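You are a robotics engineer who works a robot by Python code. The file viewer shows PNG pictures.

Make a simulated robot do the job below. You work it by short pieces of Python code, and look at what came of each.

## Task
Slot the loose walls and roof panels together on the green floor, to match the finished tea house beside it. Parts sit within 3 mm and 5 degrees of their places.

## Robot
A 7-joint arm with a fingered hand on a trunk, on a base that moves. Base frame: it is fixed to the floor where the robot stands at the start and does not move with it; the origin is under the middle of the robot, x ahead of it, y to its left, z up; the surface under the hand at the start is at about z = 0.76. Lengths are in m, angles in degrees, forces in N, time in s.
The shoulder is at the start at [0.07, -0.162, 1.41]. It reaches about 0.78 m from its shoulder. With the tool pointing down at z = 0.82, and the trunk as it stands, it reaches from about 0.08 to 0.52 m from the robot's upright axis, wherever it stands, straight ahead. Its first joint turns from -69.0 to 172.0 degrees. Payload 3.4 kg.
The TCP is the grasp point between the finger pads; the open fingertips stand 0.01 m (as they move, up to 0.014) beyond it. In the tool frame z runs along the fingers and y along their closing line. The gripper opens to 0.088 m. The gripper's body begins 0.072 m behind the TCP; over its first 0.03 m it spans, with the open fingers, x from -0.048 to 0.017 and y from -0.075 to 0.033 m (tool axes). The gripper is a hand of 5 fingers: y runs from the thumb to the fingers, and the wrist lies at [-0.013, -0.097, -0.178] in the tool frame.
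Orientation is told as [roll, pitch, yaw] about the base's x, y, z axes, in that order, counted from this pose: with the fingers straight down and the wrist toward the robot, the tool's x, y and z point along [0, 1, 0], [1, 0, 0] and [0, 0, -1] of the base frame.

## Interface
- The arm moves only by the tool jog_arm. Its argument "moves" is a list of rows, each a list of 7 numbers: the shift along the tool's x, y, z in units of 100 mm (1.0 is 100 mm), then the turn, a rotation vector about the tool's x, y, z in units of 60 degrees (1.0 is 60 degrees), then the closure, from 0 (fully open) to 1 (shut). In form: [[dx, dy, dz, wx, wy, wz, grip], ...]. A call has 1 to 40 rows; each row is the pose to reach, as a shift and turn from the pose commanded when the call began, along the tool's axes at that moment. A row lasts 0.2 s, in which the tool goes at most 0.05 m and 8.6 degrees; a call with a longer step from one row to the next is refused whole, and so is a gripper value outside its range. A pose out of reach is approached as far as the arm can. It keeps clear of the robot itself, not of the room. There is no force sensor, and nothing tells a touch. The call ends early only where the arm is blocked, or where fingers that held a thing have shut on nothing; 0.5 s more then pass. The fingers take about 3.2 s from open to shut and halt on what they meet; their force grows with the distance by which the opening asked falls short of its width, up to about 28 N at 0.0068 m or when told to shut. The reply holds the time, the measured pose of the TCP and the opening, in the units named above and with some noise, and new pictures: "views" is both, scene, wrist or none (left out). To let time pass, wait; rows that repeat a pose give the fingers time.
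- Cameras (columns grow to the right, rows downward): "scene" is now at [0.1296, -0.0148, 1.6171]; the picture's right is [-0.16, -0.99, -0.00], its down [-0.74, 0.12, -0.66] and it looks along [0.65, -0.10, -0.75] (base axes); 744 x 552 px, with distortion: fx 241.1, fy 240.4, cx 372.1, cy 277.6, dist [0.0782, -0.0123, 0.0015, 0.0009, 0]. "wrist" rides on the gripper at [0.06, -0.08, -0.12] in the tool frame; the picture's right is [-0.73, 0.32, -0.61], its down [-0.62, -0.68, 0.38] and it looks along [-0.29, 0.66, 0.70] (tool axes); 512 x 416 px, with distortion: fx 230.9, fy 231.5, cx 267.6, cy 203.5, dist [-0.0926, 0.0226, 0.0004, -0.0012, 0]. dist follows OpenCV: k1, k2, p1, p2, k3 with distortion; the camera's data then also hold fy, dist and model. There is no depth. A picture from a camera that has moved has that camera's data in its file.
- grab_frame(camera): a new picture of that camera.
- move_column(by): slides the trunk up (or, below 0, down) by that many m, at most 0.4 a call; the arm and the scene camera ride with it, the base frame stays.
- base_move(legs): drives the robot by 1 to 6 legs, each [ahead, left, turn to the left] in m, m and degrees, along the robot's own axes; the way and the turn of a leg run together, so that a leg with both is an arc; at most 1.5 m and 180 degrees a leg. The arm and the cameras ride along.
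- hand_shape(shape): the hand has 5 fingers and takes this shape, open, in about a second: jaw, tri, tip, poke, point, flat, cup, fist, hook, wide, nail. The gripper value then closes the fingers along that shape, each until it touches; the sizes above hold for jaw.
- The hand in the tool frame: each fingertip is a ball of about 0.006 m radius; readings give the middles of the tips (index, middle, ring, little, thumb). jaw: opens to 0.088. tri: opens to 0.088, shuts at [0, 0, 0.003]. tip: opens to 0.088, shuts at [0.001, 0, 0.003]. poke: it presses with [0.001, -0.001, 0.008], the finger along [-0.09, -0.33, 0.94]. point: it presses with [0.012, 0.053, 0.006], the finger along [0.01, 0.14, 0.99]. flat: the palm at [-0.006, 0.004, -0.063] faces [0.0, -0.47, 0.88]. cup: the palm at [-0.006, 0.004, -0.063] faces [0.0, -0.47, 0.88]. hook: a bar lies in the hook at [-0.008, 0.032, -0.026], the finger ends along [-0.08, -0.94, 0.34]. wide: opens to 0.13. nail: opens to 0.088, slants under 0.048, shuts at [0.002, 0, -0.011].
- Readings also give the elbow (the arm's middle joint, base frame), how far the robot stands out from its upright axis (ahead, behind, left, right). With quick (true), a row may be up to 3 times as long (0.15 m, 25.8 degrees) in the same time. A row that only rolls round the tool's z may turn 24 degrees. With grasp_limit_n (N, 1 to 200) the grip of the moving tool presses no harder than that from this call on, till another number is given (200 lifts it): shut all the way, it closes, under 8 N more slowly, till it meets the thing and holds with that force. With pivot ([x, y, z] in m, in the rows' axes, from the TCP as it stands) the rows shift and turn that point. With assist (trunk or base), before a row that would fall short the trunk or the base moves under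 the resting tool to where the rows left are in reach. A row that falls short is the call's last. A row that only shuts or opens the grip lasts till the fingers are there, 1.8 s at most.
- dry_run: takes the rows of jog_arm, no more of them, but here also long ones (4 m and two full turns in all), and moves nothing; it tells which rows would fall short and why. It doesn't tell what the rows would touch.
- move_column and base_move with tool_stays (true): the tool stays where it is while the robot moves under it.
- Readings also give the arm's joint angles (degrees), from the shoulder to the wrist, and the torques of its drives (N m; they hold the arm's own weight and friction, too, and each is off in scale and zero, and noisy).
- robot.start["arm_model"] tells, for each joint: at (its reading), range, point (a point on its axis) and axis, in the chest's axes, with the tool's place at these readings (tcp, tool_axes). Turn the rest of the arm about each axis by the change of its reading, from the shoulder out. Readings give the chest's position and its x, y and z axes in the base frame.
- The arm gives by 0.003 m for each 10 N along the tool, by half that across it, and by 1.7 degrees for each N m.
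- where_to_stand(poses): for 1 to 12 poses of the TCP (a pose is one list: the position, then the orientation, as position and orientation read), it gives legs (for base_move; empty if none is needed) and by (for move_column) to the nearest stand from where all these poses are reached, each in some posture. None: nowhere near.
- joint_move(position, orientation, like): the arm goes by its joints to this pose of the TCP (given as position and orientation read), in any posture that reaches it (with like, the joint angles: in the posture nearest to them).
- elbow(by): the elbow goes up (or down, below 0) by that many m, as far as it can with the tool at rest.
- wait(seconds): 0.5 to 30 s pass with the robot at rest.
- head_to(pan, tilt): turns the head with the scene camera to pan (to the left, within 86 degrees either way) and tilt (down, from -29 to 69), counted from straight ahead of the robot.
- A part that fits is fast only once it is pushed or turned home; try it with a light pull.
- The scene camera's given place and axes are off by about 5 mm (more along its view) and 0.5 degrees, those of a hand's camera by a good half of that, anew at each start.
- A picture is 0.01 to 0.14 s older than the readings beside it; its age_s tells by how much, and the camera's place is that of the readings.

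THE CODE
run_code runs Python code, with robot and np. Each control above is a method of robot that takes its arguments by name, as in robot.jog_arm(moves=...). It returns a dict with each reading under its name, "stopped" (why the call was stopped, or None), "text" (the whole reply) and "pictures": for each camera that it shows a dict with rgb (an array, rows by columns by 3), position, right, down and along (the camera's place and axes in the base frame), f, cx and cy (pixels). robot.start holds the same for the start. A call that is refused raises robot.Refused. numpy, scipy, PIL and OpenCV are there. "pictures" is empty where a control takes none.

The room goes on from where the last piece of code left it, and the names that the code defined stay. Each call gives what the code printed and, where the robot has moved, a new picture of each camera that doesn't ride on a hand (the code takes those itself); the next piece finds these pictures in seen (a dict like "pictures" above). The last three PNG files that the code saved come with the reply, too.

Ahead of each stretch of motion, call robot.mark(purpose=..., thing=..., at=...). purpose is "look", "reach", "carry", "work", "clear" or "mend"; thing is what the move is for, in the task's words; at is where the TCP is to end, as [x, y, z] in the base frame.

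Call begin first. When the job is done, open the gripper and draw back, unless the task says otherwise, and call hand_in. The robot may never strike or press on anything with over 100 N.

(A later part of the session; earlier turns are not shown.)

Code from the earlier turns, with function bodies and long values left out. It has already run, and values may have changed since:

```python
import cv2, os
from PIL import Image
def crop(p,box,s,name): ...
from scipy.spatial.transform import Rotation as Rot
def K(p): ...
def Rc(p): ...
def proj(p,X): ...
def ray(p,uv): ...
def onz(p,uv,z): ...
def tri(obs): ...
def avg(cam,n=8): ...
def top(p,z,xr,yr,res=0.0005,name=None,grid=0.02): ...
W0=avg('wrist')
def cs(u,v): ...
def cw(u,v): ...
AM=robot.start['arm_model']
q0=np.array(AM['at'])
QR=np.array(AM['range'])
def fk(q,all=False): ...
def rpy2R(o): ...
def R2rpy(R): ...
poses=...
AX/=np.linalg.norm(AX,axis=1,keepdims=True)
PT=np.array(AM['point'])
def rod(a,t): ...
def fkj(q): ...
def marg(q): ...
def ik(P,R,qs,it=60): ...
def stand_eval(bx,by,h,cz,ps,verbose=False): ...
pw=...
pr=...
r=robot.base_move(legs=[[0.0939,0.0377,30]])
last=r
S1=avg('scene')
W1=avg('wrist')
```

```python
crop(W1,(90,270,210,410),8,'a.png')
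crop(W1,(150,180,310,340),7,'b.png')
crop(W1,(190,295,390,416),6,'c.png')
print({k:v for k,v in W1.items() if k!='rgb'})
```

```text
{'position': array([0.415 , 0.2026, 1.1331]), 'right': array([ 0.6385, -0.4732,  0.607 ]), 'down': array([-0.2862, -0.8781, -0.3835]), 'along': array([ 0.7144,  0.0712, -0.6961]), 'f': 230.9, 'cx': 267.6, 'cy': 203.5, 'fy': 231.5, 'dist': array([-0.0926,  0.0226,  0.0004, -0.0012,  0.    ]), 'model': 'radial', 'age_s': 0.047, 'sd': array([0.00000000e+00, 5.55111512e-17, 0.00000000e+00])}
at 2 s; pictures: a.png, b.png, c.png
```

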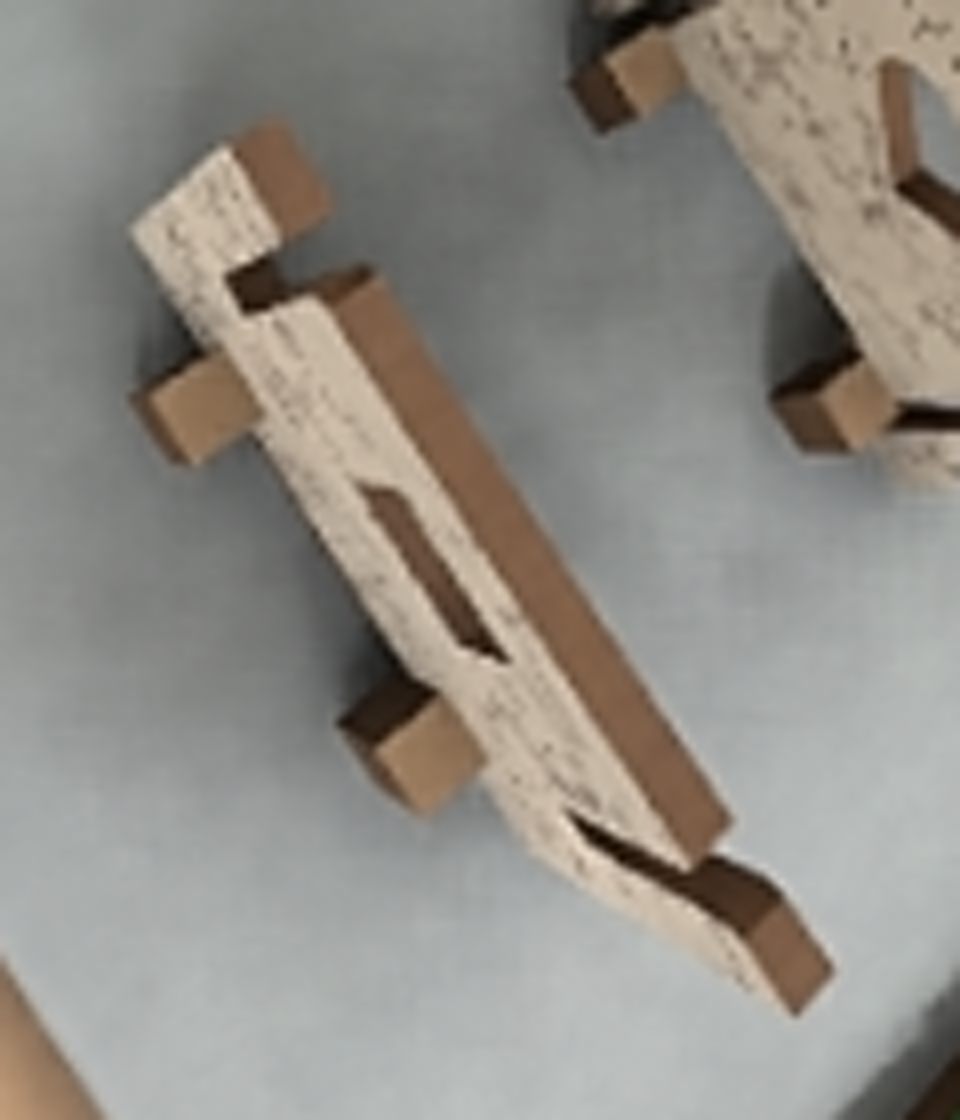

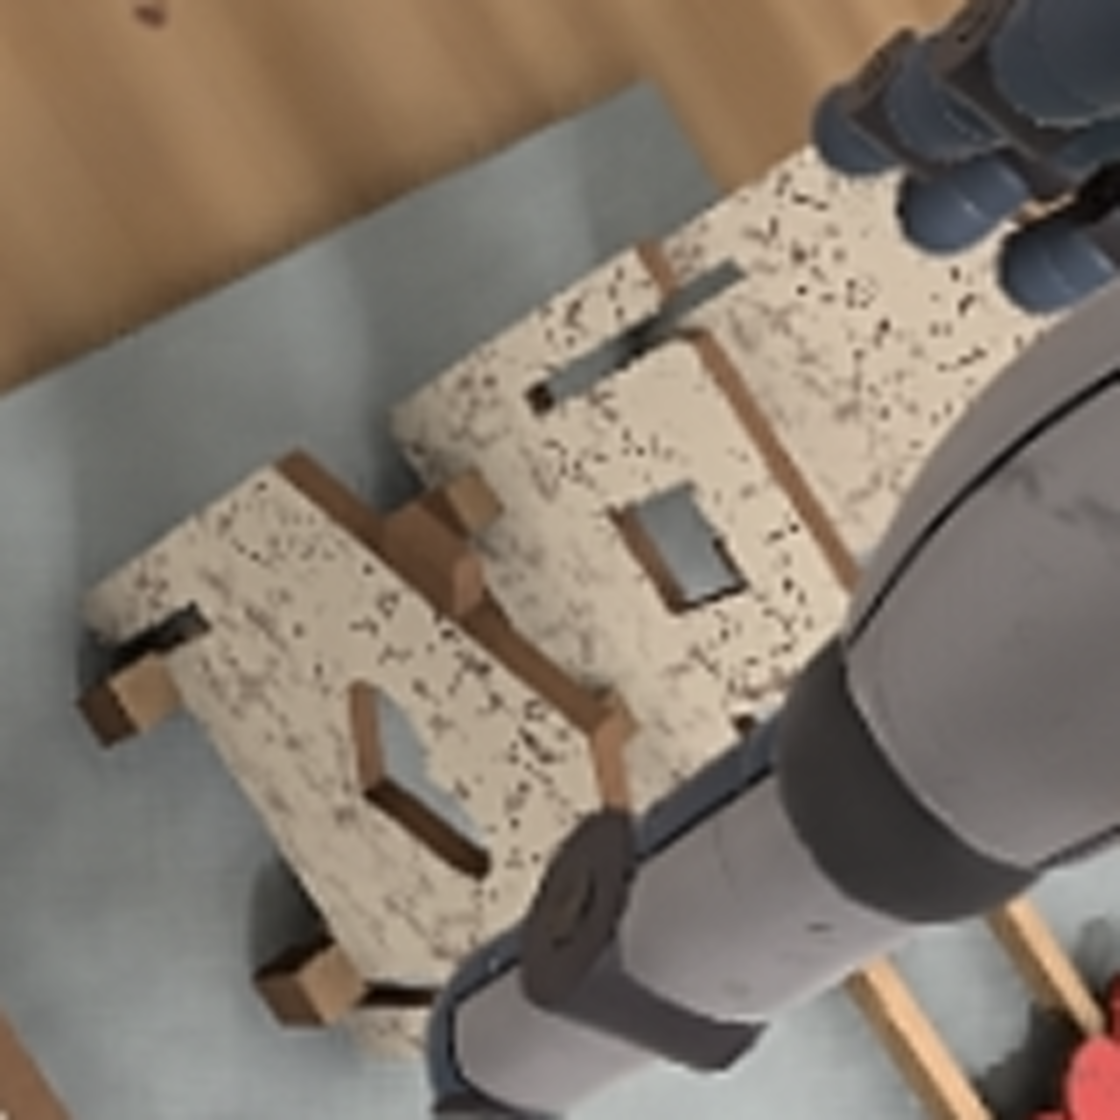

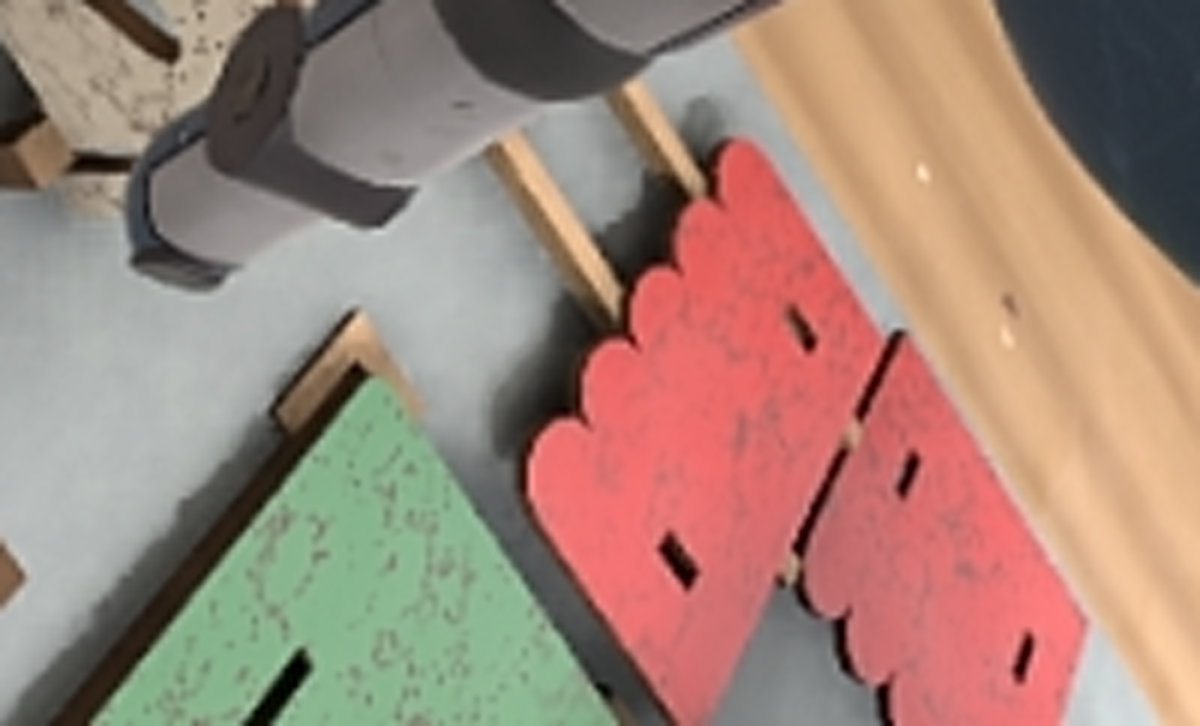

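```python
np.set_printoptions(precision=4,suppress=True,linewidth=160)
def C(x0,y0,s): return lambda u,v:(x0+(u+.5)/s-.5,y0+(v+.5)/s-.5)
a0=C(0,0,5);b0=C(170,120,5);a1=C(90,270,8);b1=C(150,180,7);c1=C(190,295,6)
L=[('A topR front',a0(130,685),a1(797,1019)),('A topR back',a0(160,668),a1(836,969)),('A botR',a0(195,952),a1(530,850)),('A slotR bottom',a0(101,800),a1(578,838)),
('B peak',a0(175,153),b1(592,735)),('B heart tip',a0(215,466),b1(364,793)),('C topL',a0(234,10),b1(637,250)),('C win BL',a0(413,327),b1(608,513)),('C win BR',a0(495,390),b1(673,615)),('C win TR',a0(510,311),b1(750,586)),('C win TL',a0(420,240),b1(690,483)),
('floor FL',a0(748,847),c1(372,376)),('r1 corner',b0(388,217),c1(886,345)),('r1 hole near',b0(230,347),c1(678,561)),('r1 hole far',b0(308,207),c1(801,327)),('r2 corner',b0(424,229),c1(907,333)),('r2 hole',b0(445,309),c1(908,475)),('spot',b0(427,142),c1(923,172)),('spot2',b0(529,240),c1(1007,335))]
for n,a,b in L: print(n,*tri([(W0,a),(W1,b)]))
```

```text
A topR front [0.4596 0.0992 0.8939] [array([-1.7,  0.7]), array([ 1.5, -0.8])]
A topR back [0.4656 0.0999 0.8932] [array([-1.7,  0.8]), array([ 1.6, -0.8])]
A botR [0.4587 0.1001 0.7821] [array([-1.3,  0.7]), array([ 1.2, -0.6])]
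A slotR bottom [0.4577 0.1135 0.838 ] [array([-2. ,  0.9]), array([ 1.8, -0.9])]
B peak [0.5342 0.1636 0.9256] [array([-2. ,  0.9]), array([ 1.9, -0.7])]
B heart tip [0.5335 0.1638 0.8456] [array([-1.5,  0.7]), array([ 1.4, -0.5])]
C topL [0.6067 0.2274 0.8936] [array([-0.9,  0.5]), array([ 0.8, -0.3])]
C win BL [0.6105 0.1841 0.84  ] [array([-1.3,  0.8]), array([ 1.4, -0.5])]
C win BR [0.6124 0.1586 0.8402] [array([-1.1,  0.7]), array([ 1.1, -0.4])]
C win TR [0.6141 0.1587 0.8673] [array([-1.2,  0.9]), array([ 1.4, -0.5])]
C win TL [0.6105 0.1829 0.87  ] [array([-1.1,  0.7]), array([ 1.1, -0.4])]
floor FL [0.5802 0.0279 0.7846] [array([-0.8,  0.6]), array([ 1. , -0.4])]
r1 corner [ 0.7427 -0.0993  0.7897] [array([-0.3,  0.2]), array([ 0.4, -0.1])]
r1 hole near [ 0.632  -0.0774  0.7885] [array([-0.6,  0.5]), array([ 0.8, -0.3])]
r1 hole far [ 0.7158 -0.0692  0.7874] [array([-0.5,  0.5]), array([ 0.7, -0.3])]
r2 corner [ 0.7708 -0.1192  0.7732] [array([-0.3,  0.3]), array([ 0.5, -0.2])]
r2 hole [ 0.7353 -0.1461  0.7771] [array([-0.4,  0.4]), array([ 0.6, -0.2])]
spot [ 0.835  -0.0989  0.7607] [array([-0.5,  0.5]), array([ 0.7, -0.2])]
spot2 [ 0.8305 -0.1716  0.763 ] [array([-0.4,  0.4]), array([ 0.6, -0.2])]
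at 2 s; pictures: none, as the robot has not moved
```

```python
import pickle
from scipy.interpolate import CubicSpline, PchipInterpolator
class St: pass
st=St(); st.P=np.array([0.5158,0.1899,1.0138]); st.R=rpy2R([0,0,29.5]); st.g=0.0
V={}
def reg(name,p,r):
    p['cmdP']=st.P.copy();p['cmdR']=st.R.copy();p['tcpP']=np.array(r['position']);p['tcpR']=rpy2R(r['orientation']);p['q']=np.array(r['joint angles']);p['tips']=np.array(r['fingertips']);V[name]=p
reg('W1',W1,last);reg('W0',W0,robot.start);V['W0']['cmdP']=V['W0']['tcpP'];V['W0']['cmdR']=rpy2R([0,0,0])
def snap(name,n=6):
    p=avg('wrist',n);reg(name,p,last);return p
def plan(wps,v=0.035,w=7.0,nmin=1,gv=0.0625):
    # wps: (P,R or rpy,grip); one smooth path through them
    Ps=[st.P]+[np.array(x[0],float) for x in wps];Rs=[st.R]+[rpy2R(x[1]) if np.ndim(x[1])==1 else x[1] for x in wps];G=[st.g]+[x[2] for x in wps]
    Y=np.array([np.r_[st.R.T@(p-st.P),Rot.from_matrix(st.R.T@r).as_rotvec(),g] for p,r,g in zip(Ps,Rs,G)])
    T=np.r_[0,np.cumsum([max(np.linalg.norm(Ps[i+1]-Ps[i])/(wps[i][3] if len(wps[i])>3 else v),np.degrees(Rot.from_matrix(Rs[i].T@Rs[i+1]).magnitude())/w,abs(G[i+1]-G[i])/gv,1e-3) for i in range(len(wps))])]
    f=PchipInterpolator(T,Y);n=max(nmin,int(np.ceil(T[-1])))
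    while True:
        u=np.arange(n+1)/n;u=0.65*u+0.35*(3*u*u-2*u**3);Z=f(u*T[-1]);rr=Rot.from_rotvec(Z[:,3:6])
        if np.linalg.norm(np.diff(Z[:,:3],axis=0),axis=1).max()<0.049 and np.degrees((rr[:-1].inv()*rr[1:]).magnitude()).max()<8.4: break
        n+=1
    rows=np.c_[Z[1:,:3]*10,np.degrees(Z[1:,3:6])/60,np.clip(Z[1:,6],0,1)]
    return rows.tolist(),Ps[-1],Rs[-1],G[-1]
def rep(r):
    print('t',r['time'],'stopped',r['stopped'],'pos',r['position'],r['orientation'],'err mm',np.round((np.array(r['position'])-st.P)*1000,1),'gap',r['finger_gap'],'\n  q',r['joint angles'],'tq',r['joint torques'],'elbow',r['elbow'])
def go(wps,kw={},**k):
    global last
    rows,P,R,g=plan(wps,**k);r=robot.jog_arm(moves=rows,**kw);last=r;st.P,st.R,st.g=P,R,g;rep(r)
    if r['stopped']: print(r['text'])
    return r
def dry(wps,**k):
    rows=plan(wps,**k)[0];print(len(rows),robot.dry_run(moves=rows)['text'])
def grip(g,n=1,**kw):
    global last
    r=robot.jog_arm(moves=[[0,0,0,0,0,0,g]]*n,**kw);last=r;st.g=g;rep(r);print('  tips',r['fingertips']);return r
w=[([0.4566,0.1606,0.925],[0,0,5.5],0.55)]
dry(w)
robot.mark(purpose='reach',thing='first side wall',at=[0.4566,0.1606,0.883])
r=go(w);print(r['text'])
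W2=snap('W2');crop(W2,(0,0,512,416),2,'w.png')
```

```text
9 every row is in reach
fingertips at the last pose, as now bent (base frame): [[0.504, 0.172, 0.922], [0.507, 0.158, 0.921], [0.508, 0.144, 0.924], [0.507, 0.131, 0.94], [0.406, 0.158, 0.923]]
t 4.3 stopped None pos [0.456, 0.1604, 0.9253] [0.2, 0.2, 5.8] err mm [-0.6 -0.2  0.3] gap 0.0382 
  q [-8.9, 6.1, -25.0, 107.1, -26.8, -72.7, 52.5] tq [2.74, -0.41, 0.21, 4.86, -0.29, 0.4, 0.03] elbow [0.2105, -0.0777, 1.1001]
time: 4.3
position: [0.456, 0.1604, 0.9253]
orientation: [0.2, 0.2, 5.8]
finger_gap: 0.0382
shape: jaw
fingertips: [[0.0057, 0.0261, 0.0039], [-0.0091, 0.0258, 0.0031], [-0.0229, 0.0262, 0.0009], [-0.0344, 0.0287, -0.0099], [0.0006, -0.0249, 0.0025]]
joint angles: [-8.9, 6.1, -25.0, 107.1, -26.8, -72.7, 52.5]
joint torques: [2.74, -0.41, 0.21, 4.86, -0.29, 0.4, 0.03]
elbow: [0.2105, -0.0777, 1.1001]
joints allow a turn about the tool's z of: [20.0, -290.0]
trunk travel left (down, up): [-0.897, 0.043]
robot x, y, heading: [0.078, 0.0545, 29.6]
stands out: [0.428, 0.261, 0.261, 0.261]
chest position: [0.0793, 0.0571, 1.4107]
chest axes: [[0.8705, 0.4921, 0.0002], [-0.4921, 0.8705, 0.001], [0.0004, -0.001, 1.0]]
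head pan, tilt: [-9.2, 49.0]
at 4 s; pictures: scene, w.png
```

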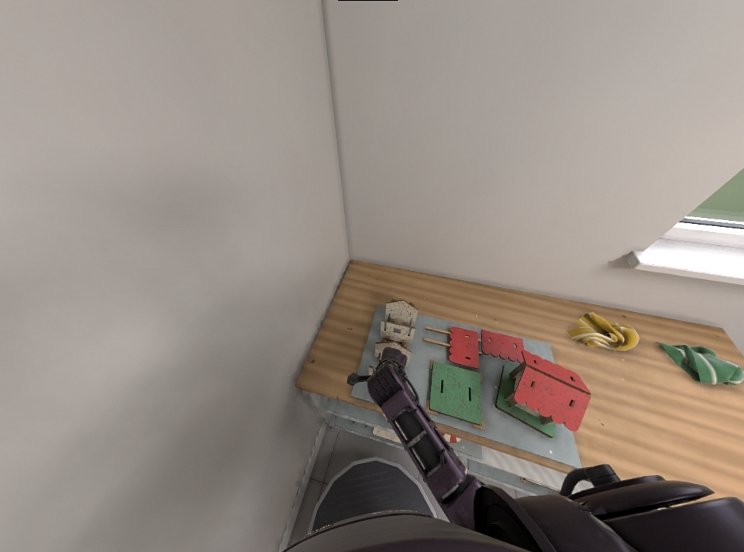

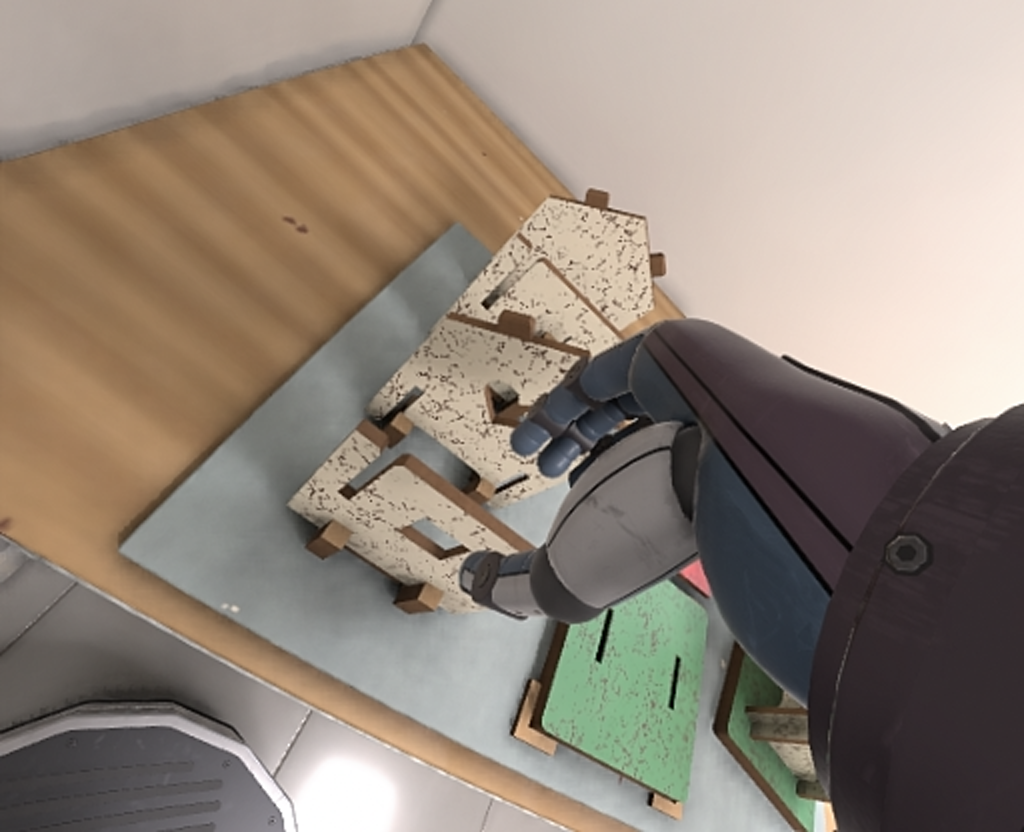

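```python
S2=avg('scene')
crop(W2,(130,180,310,320),7,'a.png')
crop(W2,(200,85,350,215),7,'b.png')
crop(W2,(245,275,415,416),7,'c.png')
```

```text
at 4 s; pictures: a.png, b.png, c.png
```

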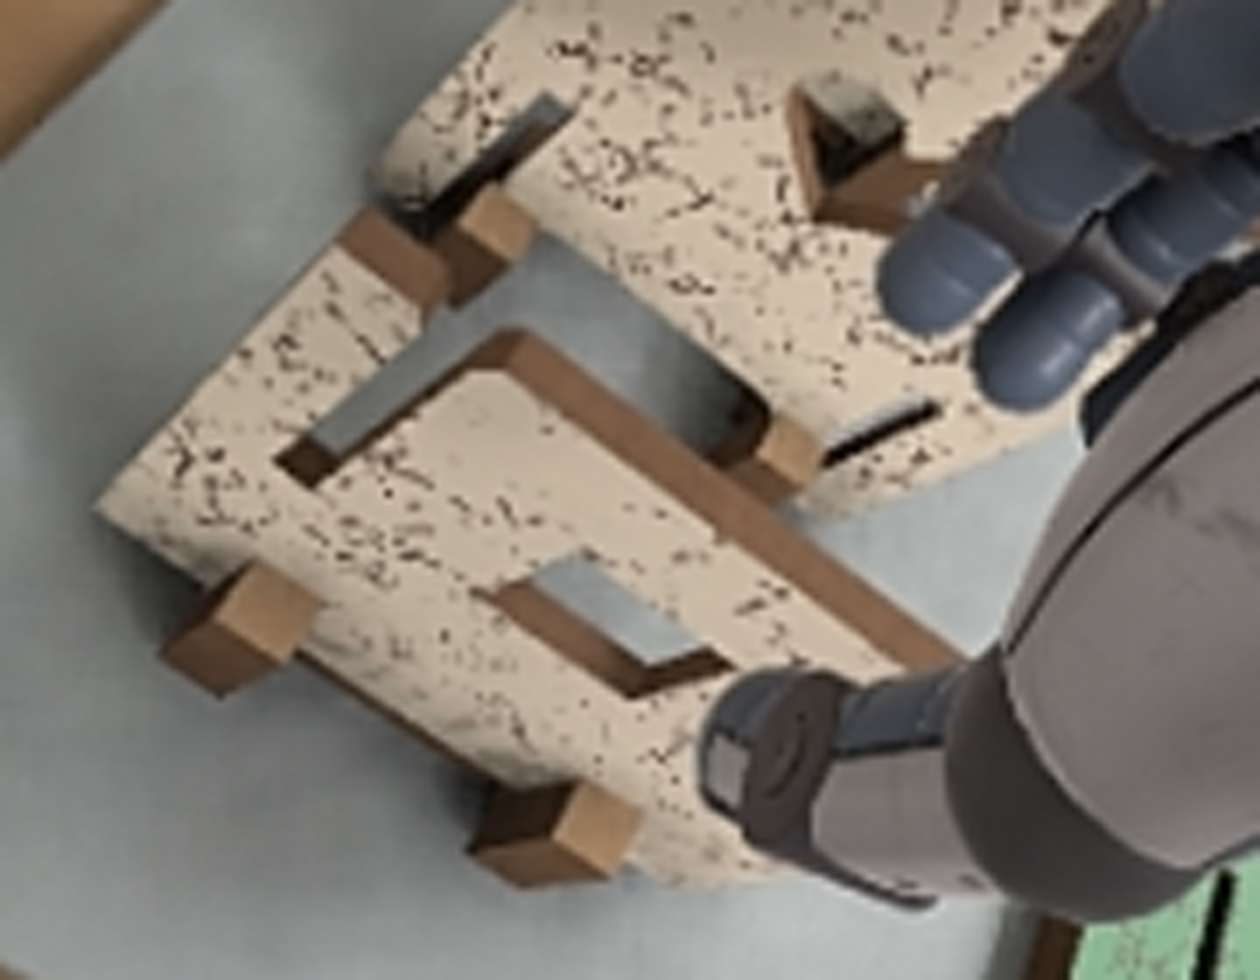

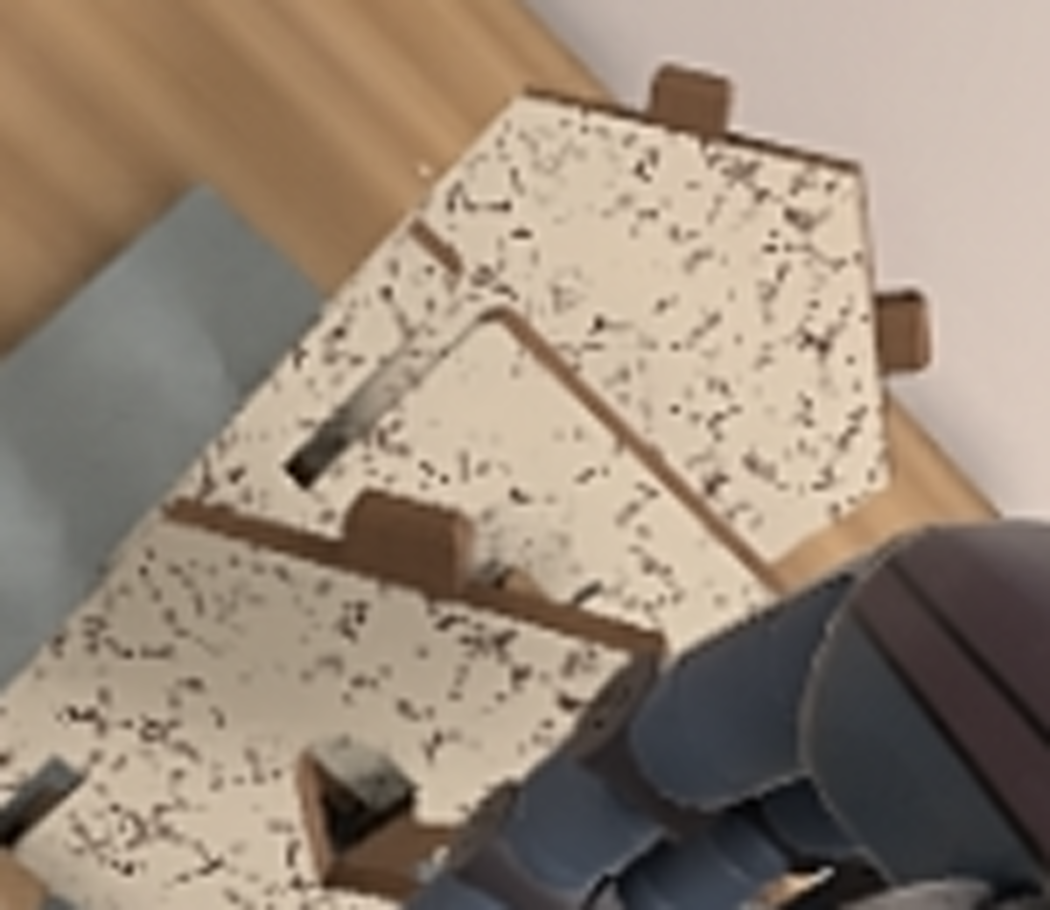

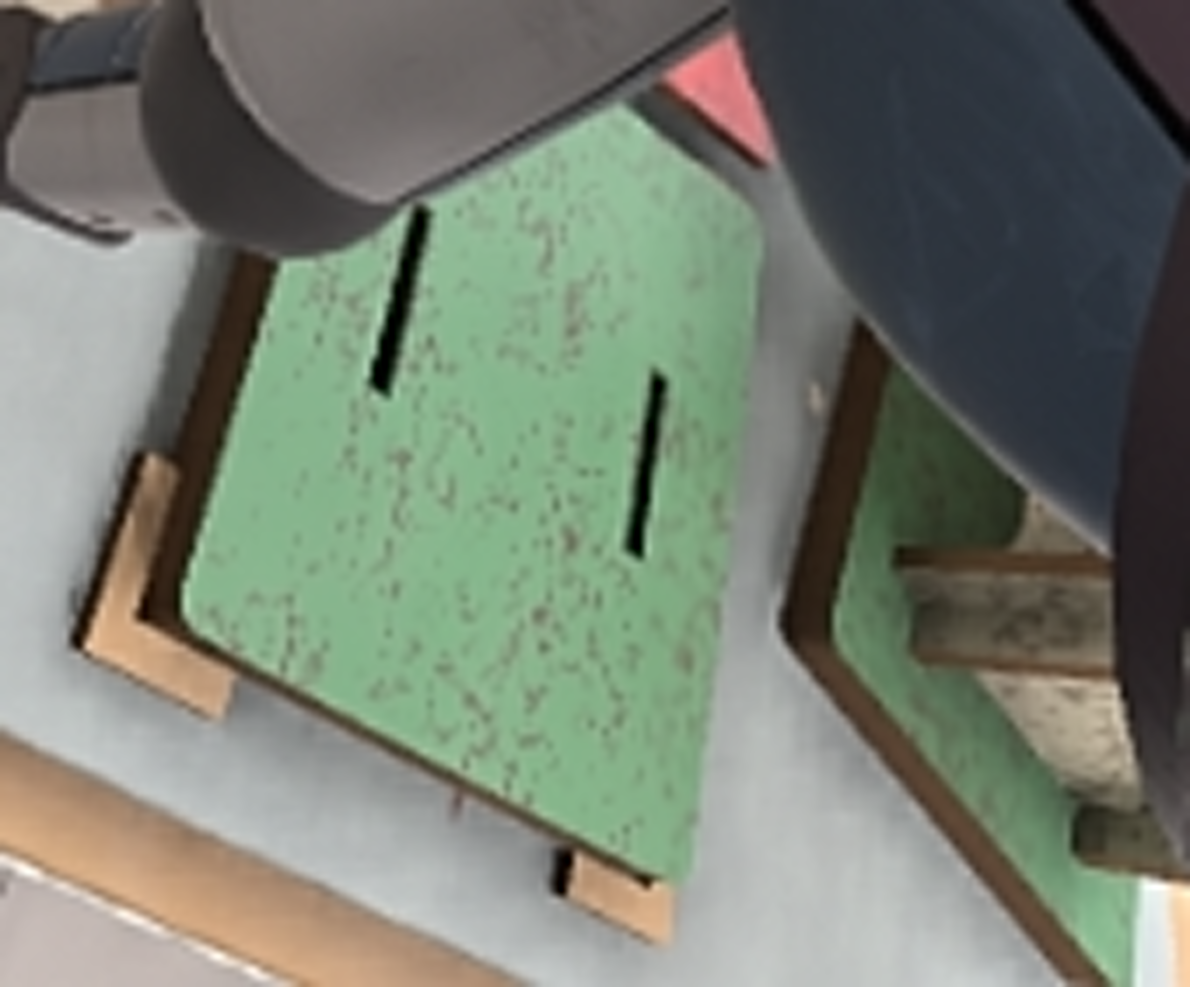

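```python
crop(W0,(65,155,235,315),7,'a.png')
crop(S2,(415,315,600,445),7,'b.png')
```

```text
at 4 s; pictures: a.png, b.png
```

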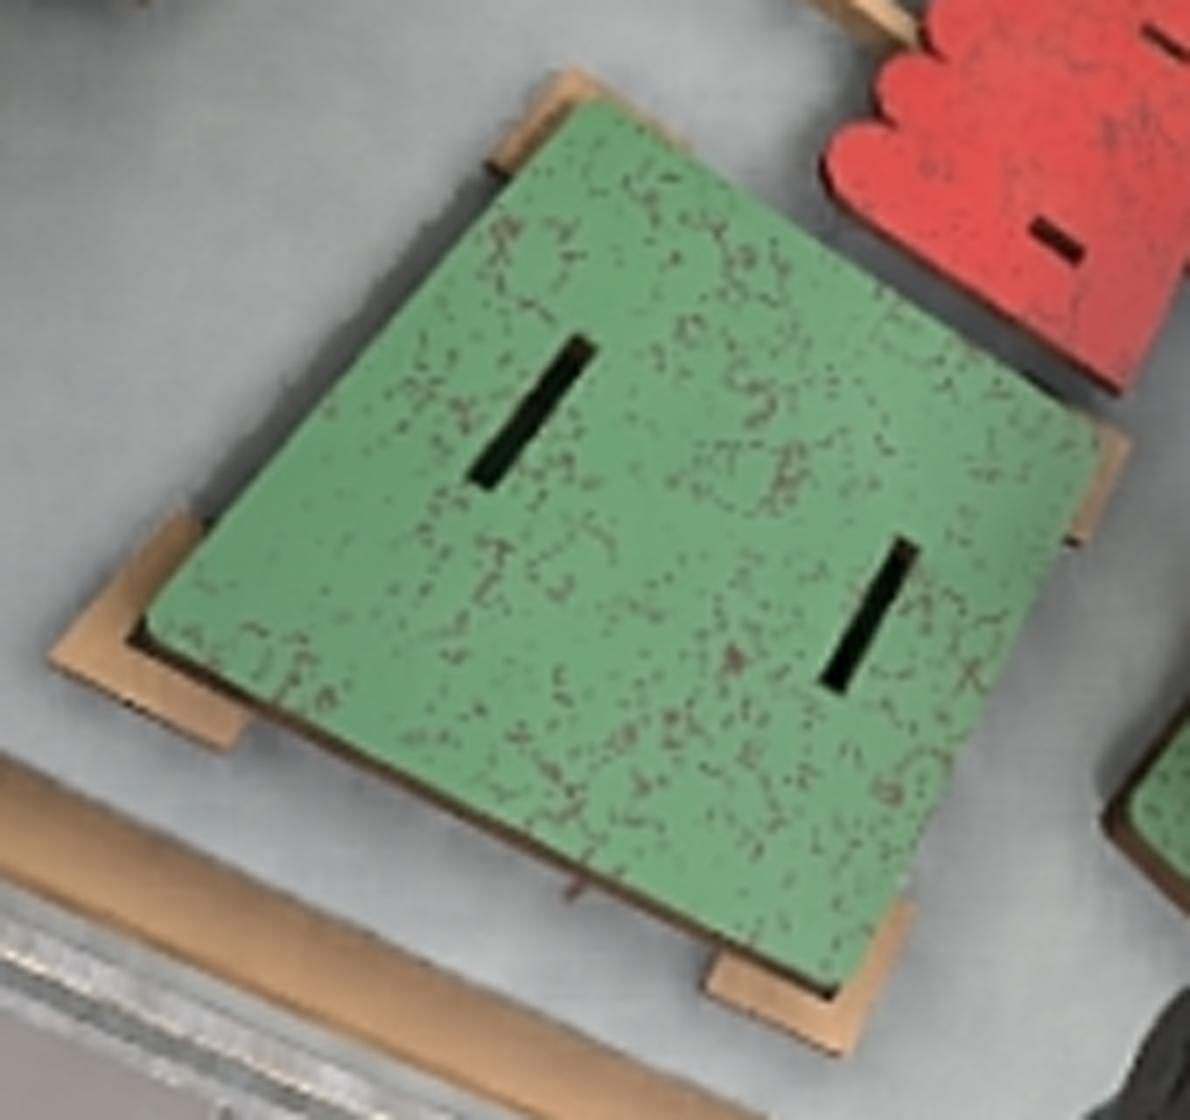

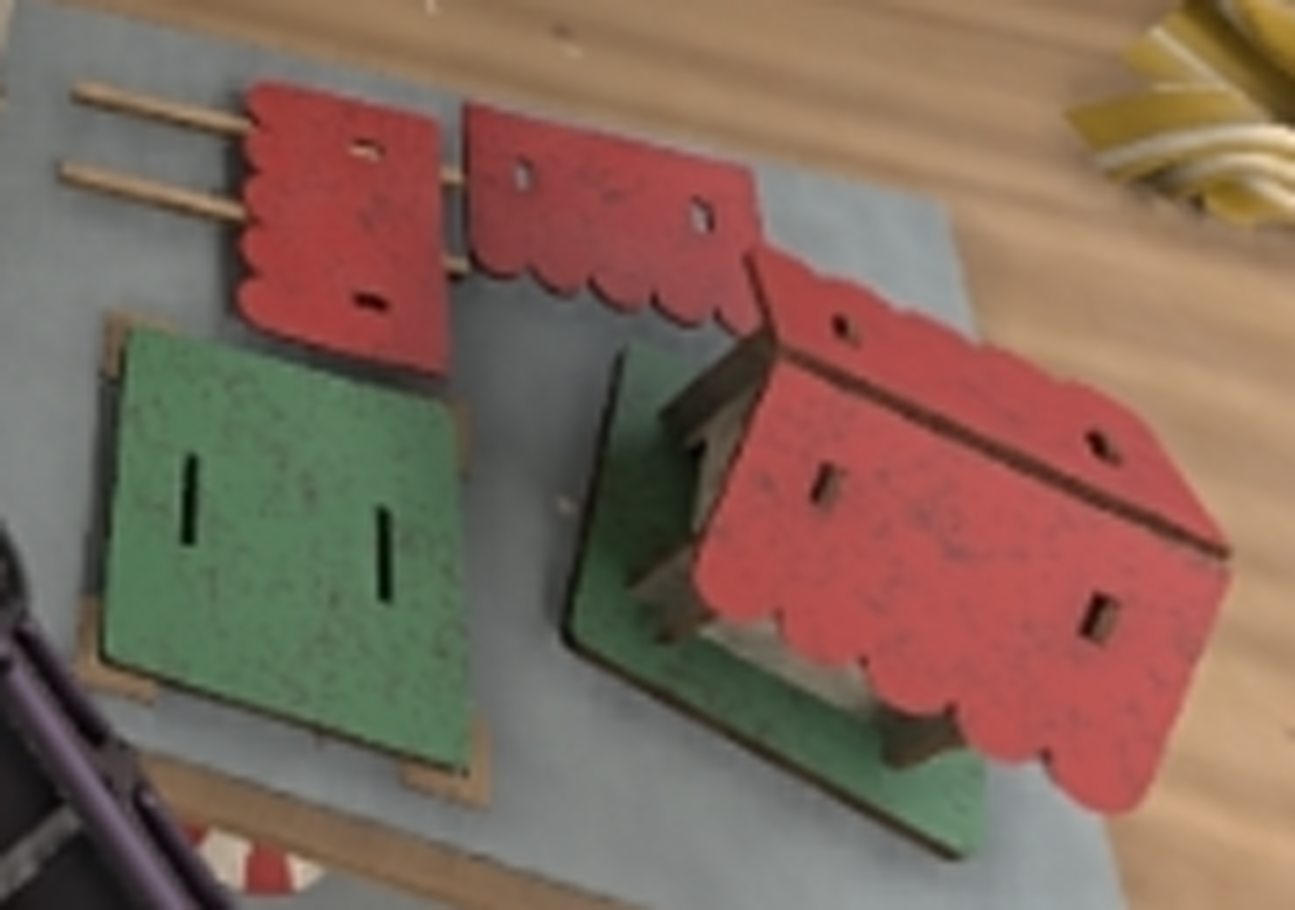

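```python
for n,p in V.items(): print(n,p['tcpR'].T@(p['position']-p['tcpP']),(Rc(p)@p['tcpR']).ravel())
TC=np.mean([p['tcpR'].T@(p['position']-p['tcpP']) for p in V.values()],0)
RC=Rot.from_matrix([p['tcpR'].T@Rc(p).T for p in V.values()]).mean().as_matrix()
def plane(p,O,U,Vv,ur,vr,res=0.2,grid=10):
    us=np.arange(ur[0],ur[1],res);vs=np.arange(vr[1],vr[0],-res)
    X=np.array(O)+us[None,:,None]*np.array(U)/1000+vs[:,None,None]*np.array(Vv)/1000
    uv=proj(p,X).astype(np.float32);im=cv2.remap(p['rgb'],uv[...,0],uv[...,1],cv2.INTER_CUBIC)
    if grid:
      for u in np.arange(np.ceil(ur[0]/grid)*grid,ur[1],grid):
        j=int(round((u-ur[0])/res));cv2.line(im,(j,0),(j,10),(0,0,255),1);cv2.putText(im,'%d'%u,(j-10,22),0,0.4,(0,0,255),1)
      for v in np.arange(np.ceil(vr[0]/grid)*grid,vr[1],grid):
        i=int(round((vr[1]-v)/res));cv2.line(im,(0,i),(10,i),(0,0,255),1);cv2.putText(im,'%d'%v,(11,i+4),0,0.4,(0,0,255),1)
    return im
U=[np.sin(np.radians(5.5)),-np.cos(np.radians(5.5)),0]
Image.fromarray(np.hstack([plane(W2,[0.4537,0.1603,0.782],U,[0,0,1],(-75,75),(-25,155),.25),plane(W0,[0.612,0.171,0.782],U,[0,0,1],(-75,75),(-25,155),.25)])).save('a.png')
Image.fromarray(np.hstack([plane(W0,[0.534,0.1636,0.782],U,[0,0,1],(-75,75),(-25,155),.25),plane(W2,[0.692,0.179,0.782],U,[0,0,1],(-75,75),(-25,155),.25)])).save('b.png')
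```

```text
W1 [ 0.0609 -0.0815 -0.1192] [-0.7252  0.3227 -0.6082 -0.624  -0.6815  0.3824 -0.2911  0.6568  0.6956]
W0 [ 0.0584 -0.0803 -0.121 ] [-0.7249  0.3234 -0.6082 -0.625  -0.68    0.3833 -0.2896  0.658   0.6951]
W2 [ 0.0599 -0.0813 -0.1191] [-0.7264  0.3202 -0.6081 -0.6219 -0.6829  0.3833 -0.2925  0.6567  0.6951]
at 4 s; pictures: a.png, b.png
```

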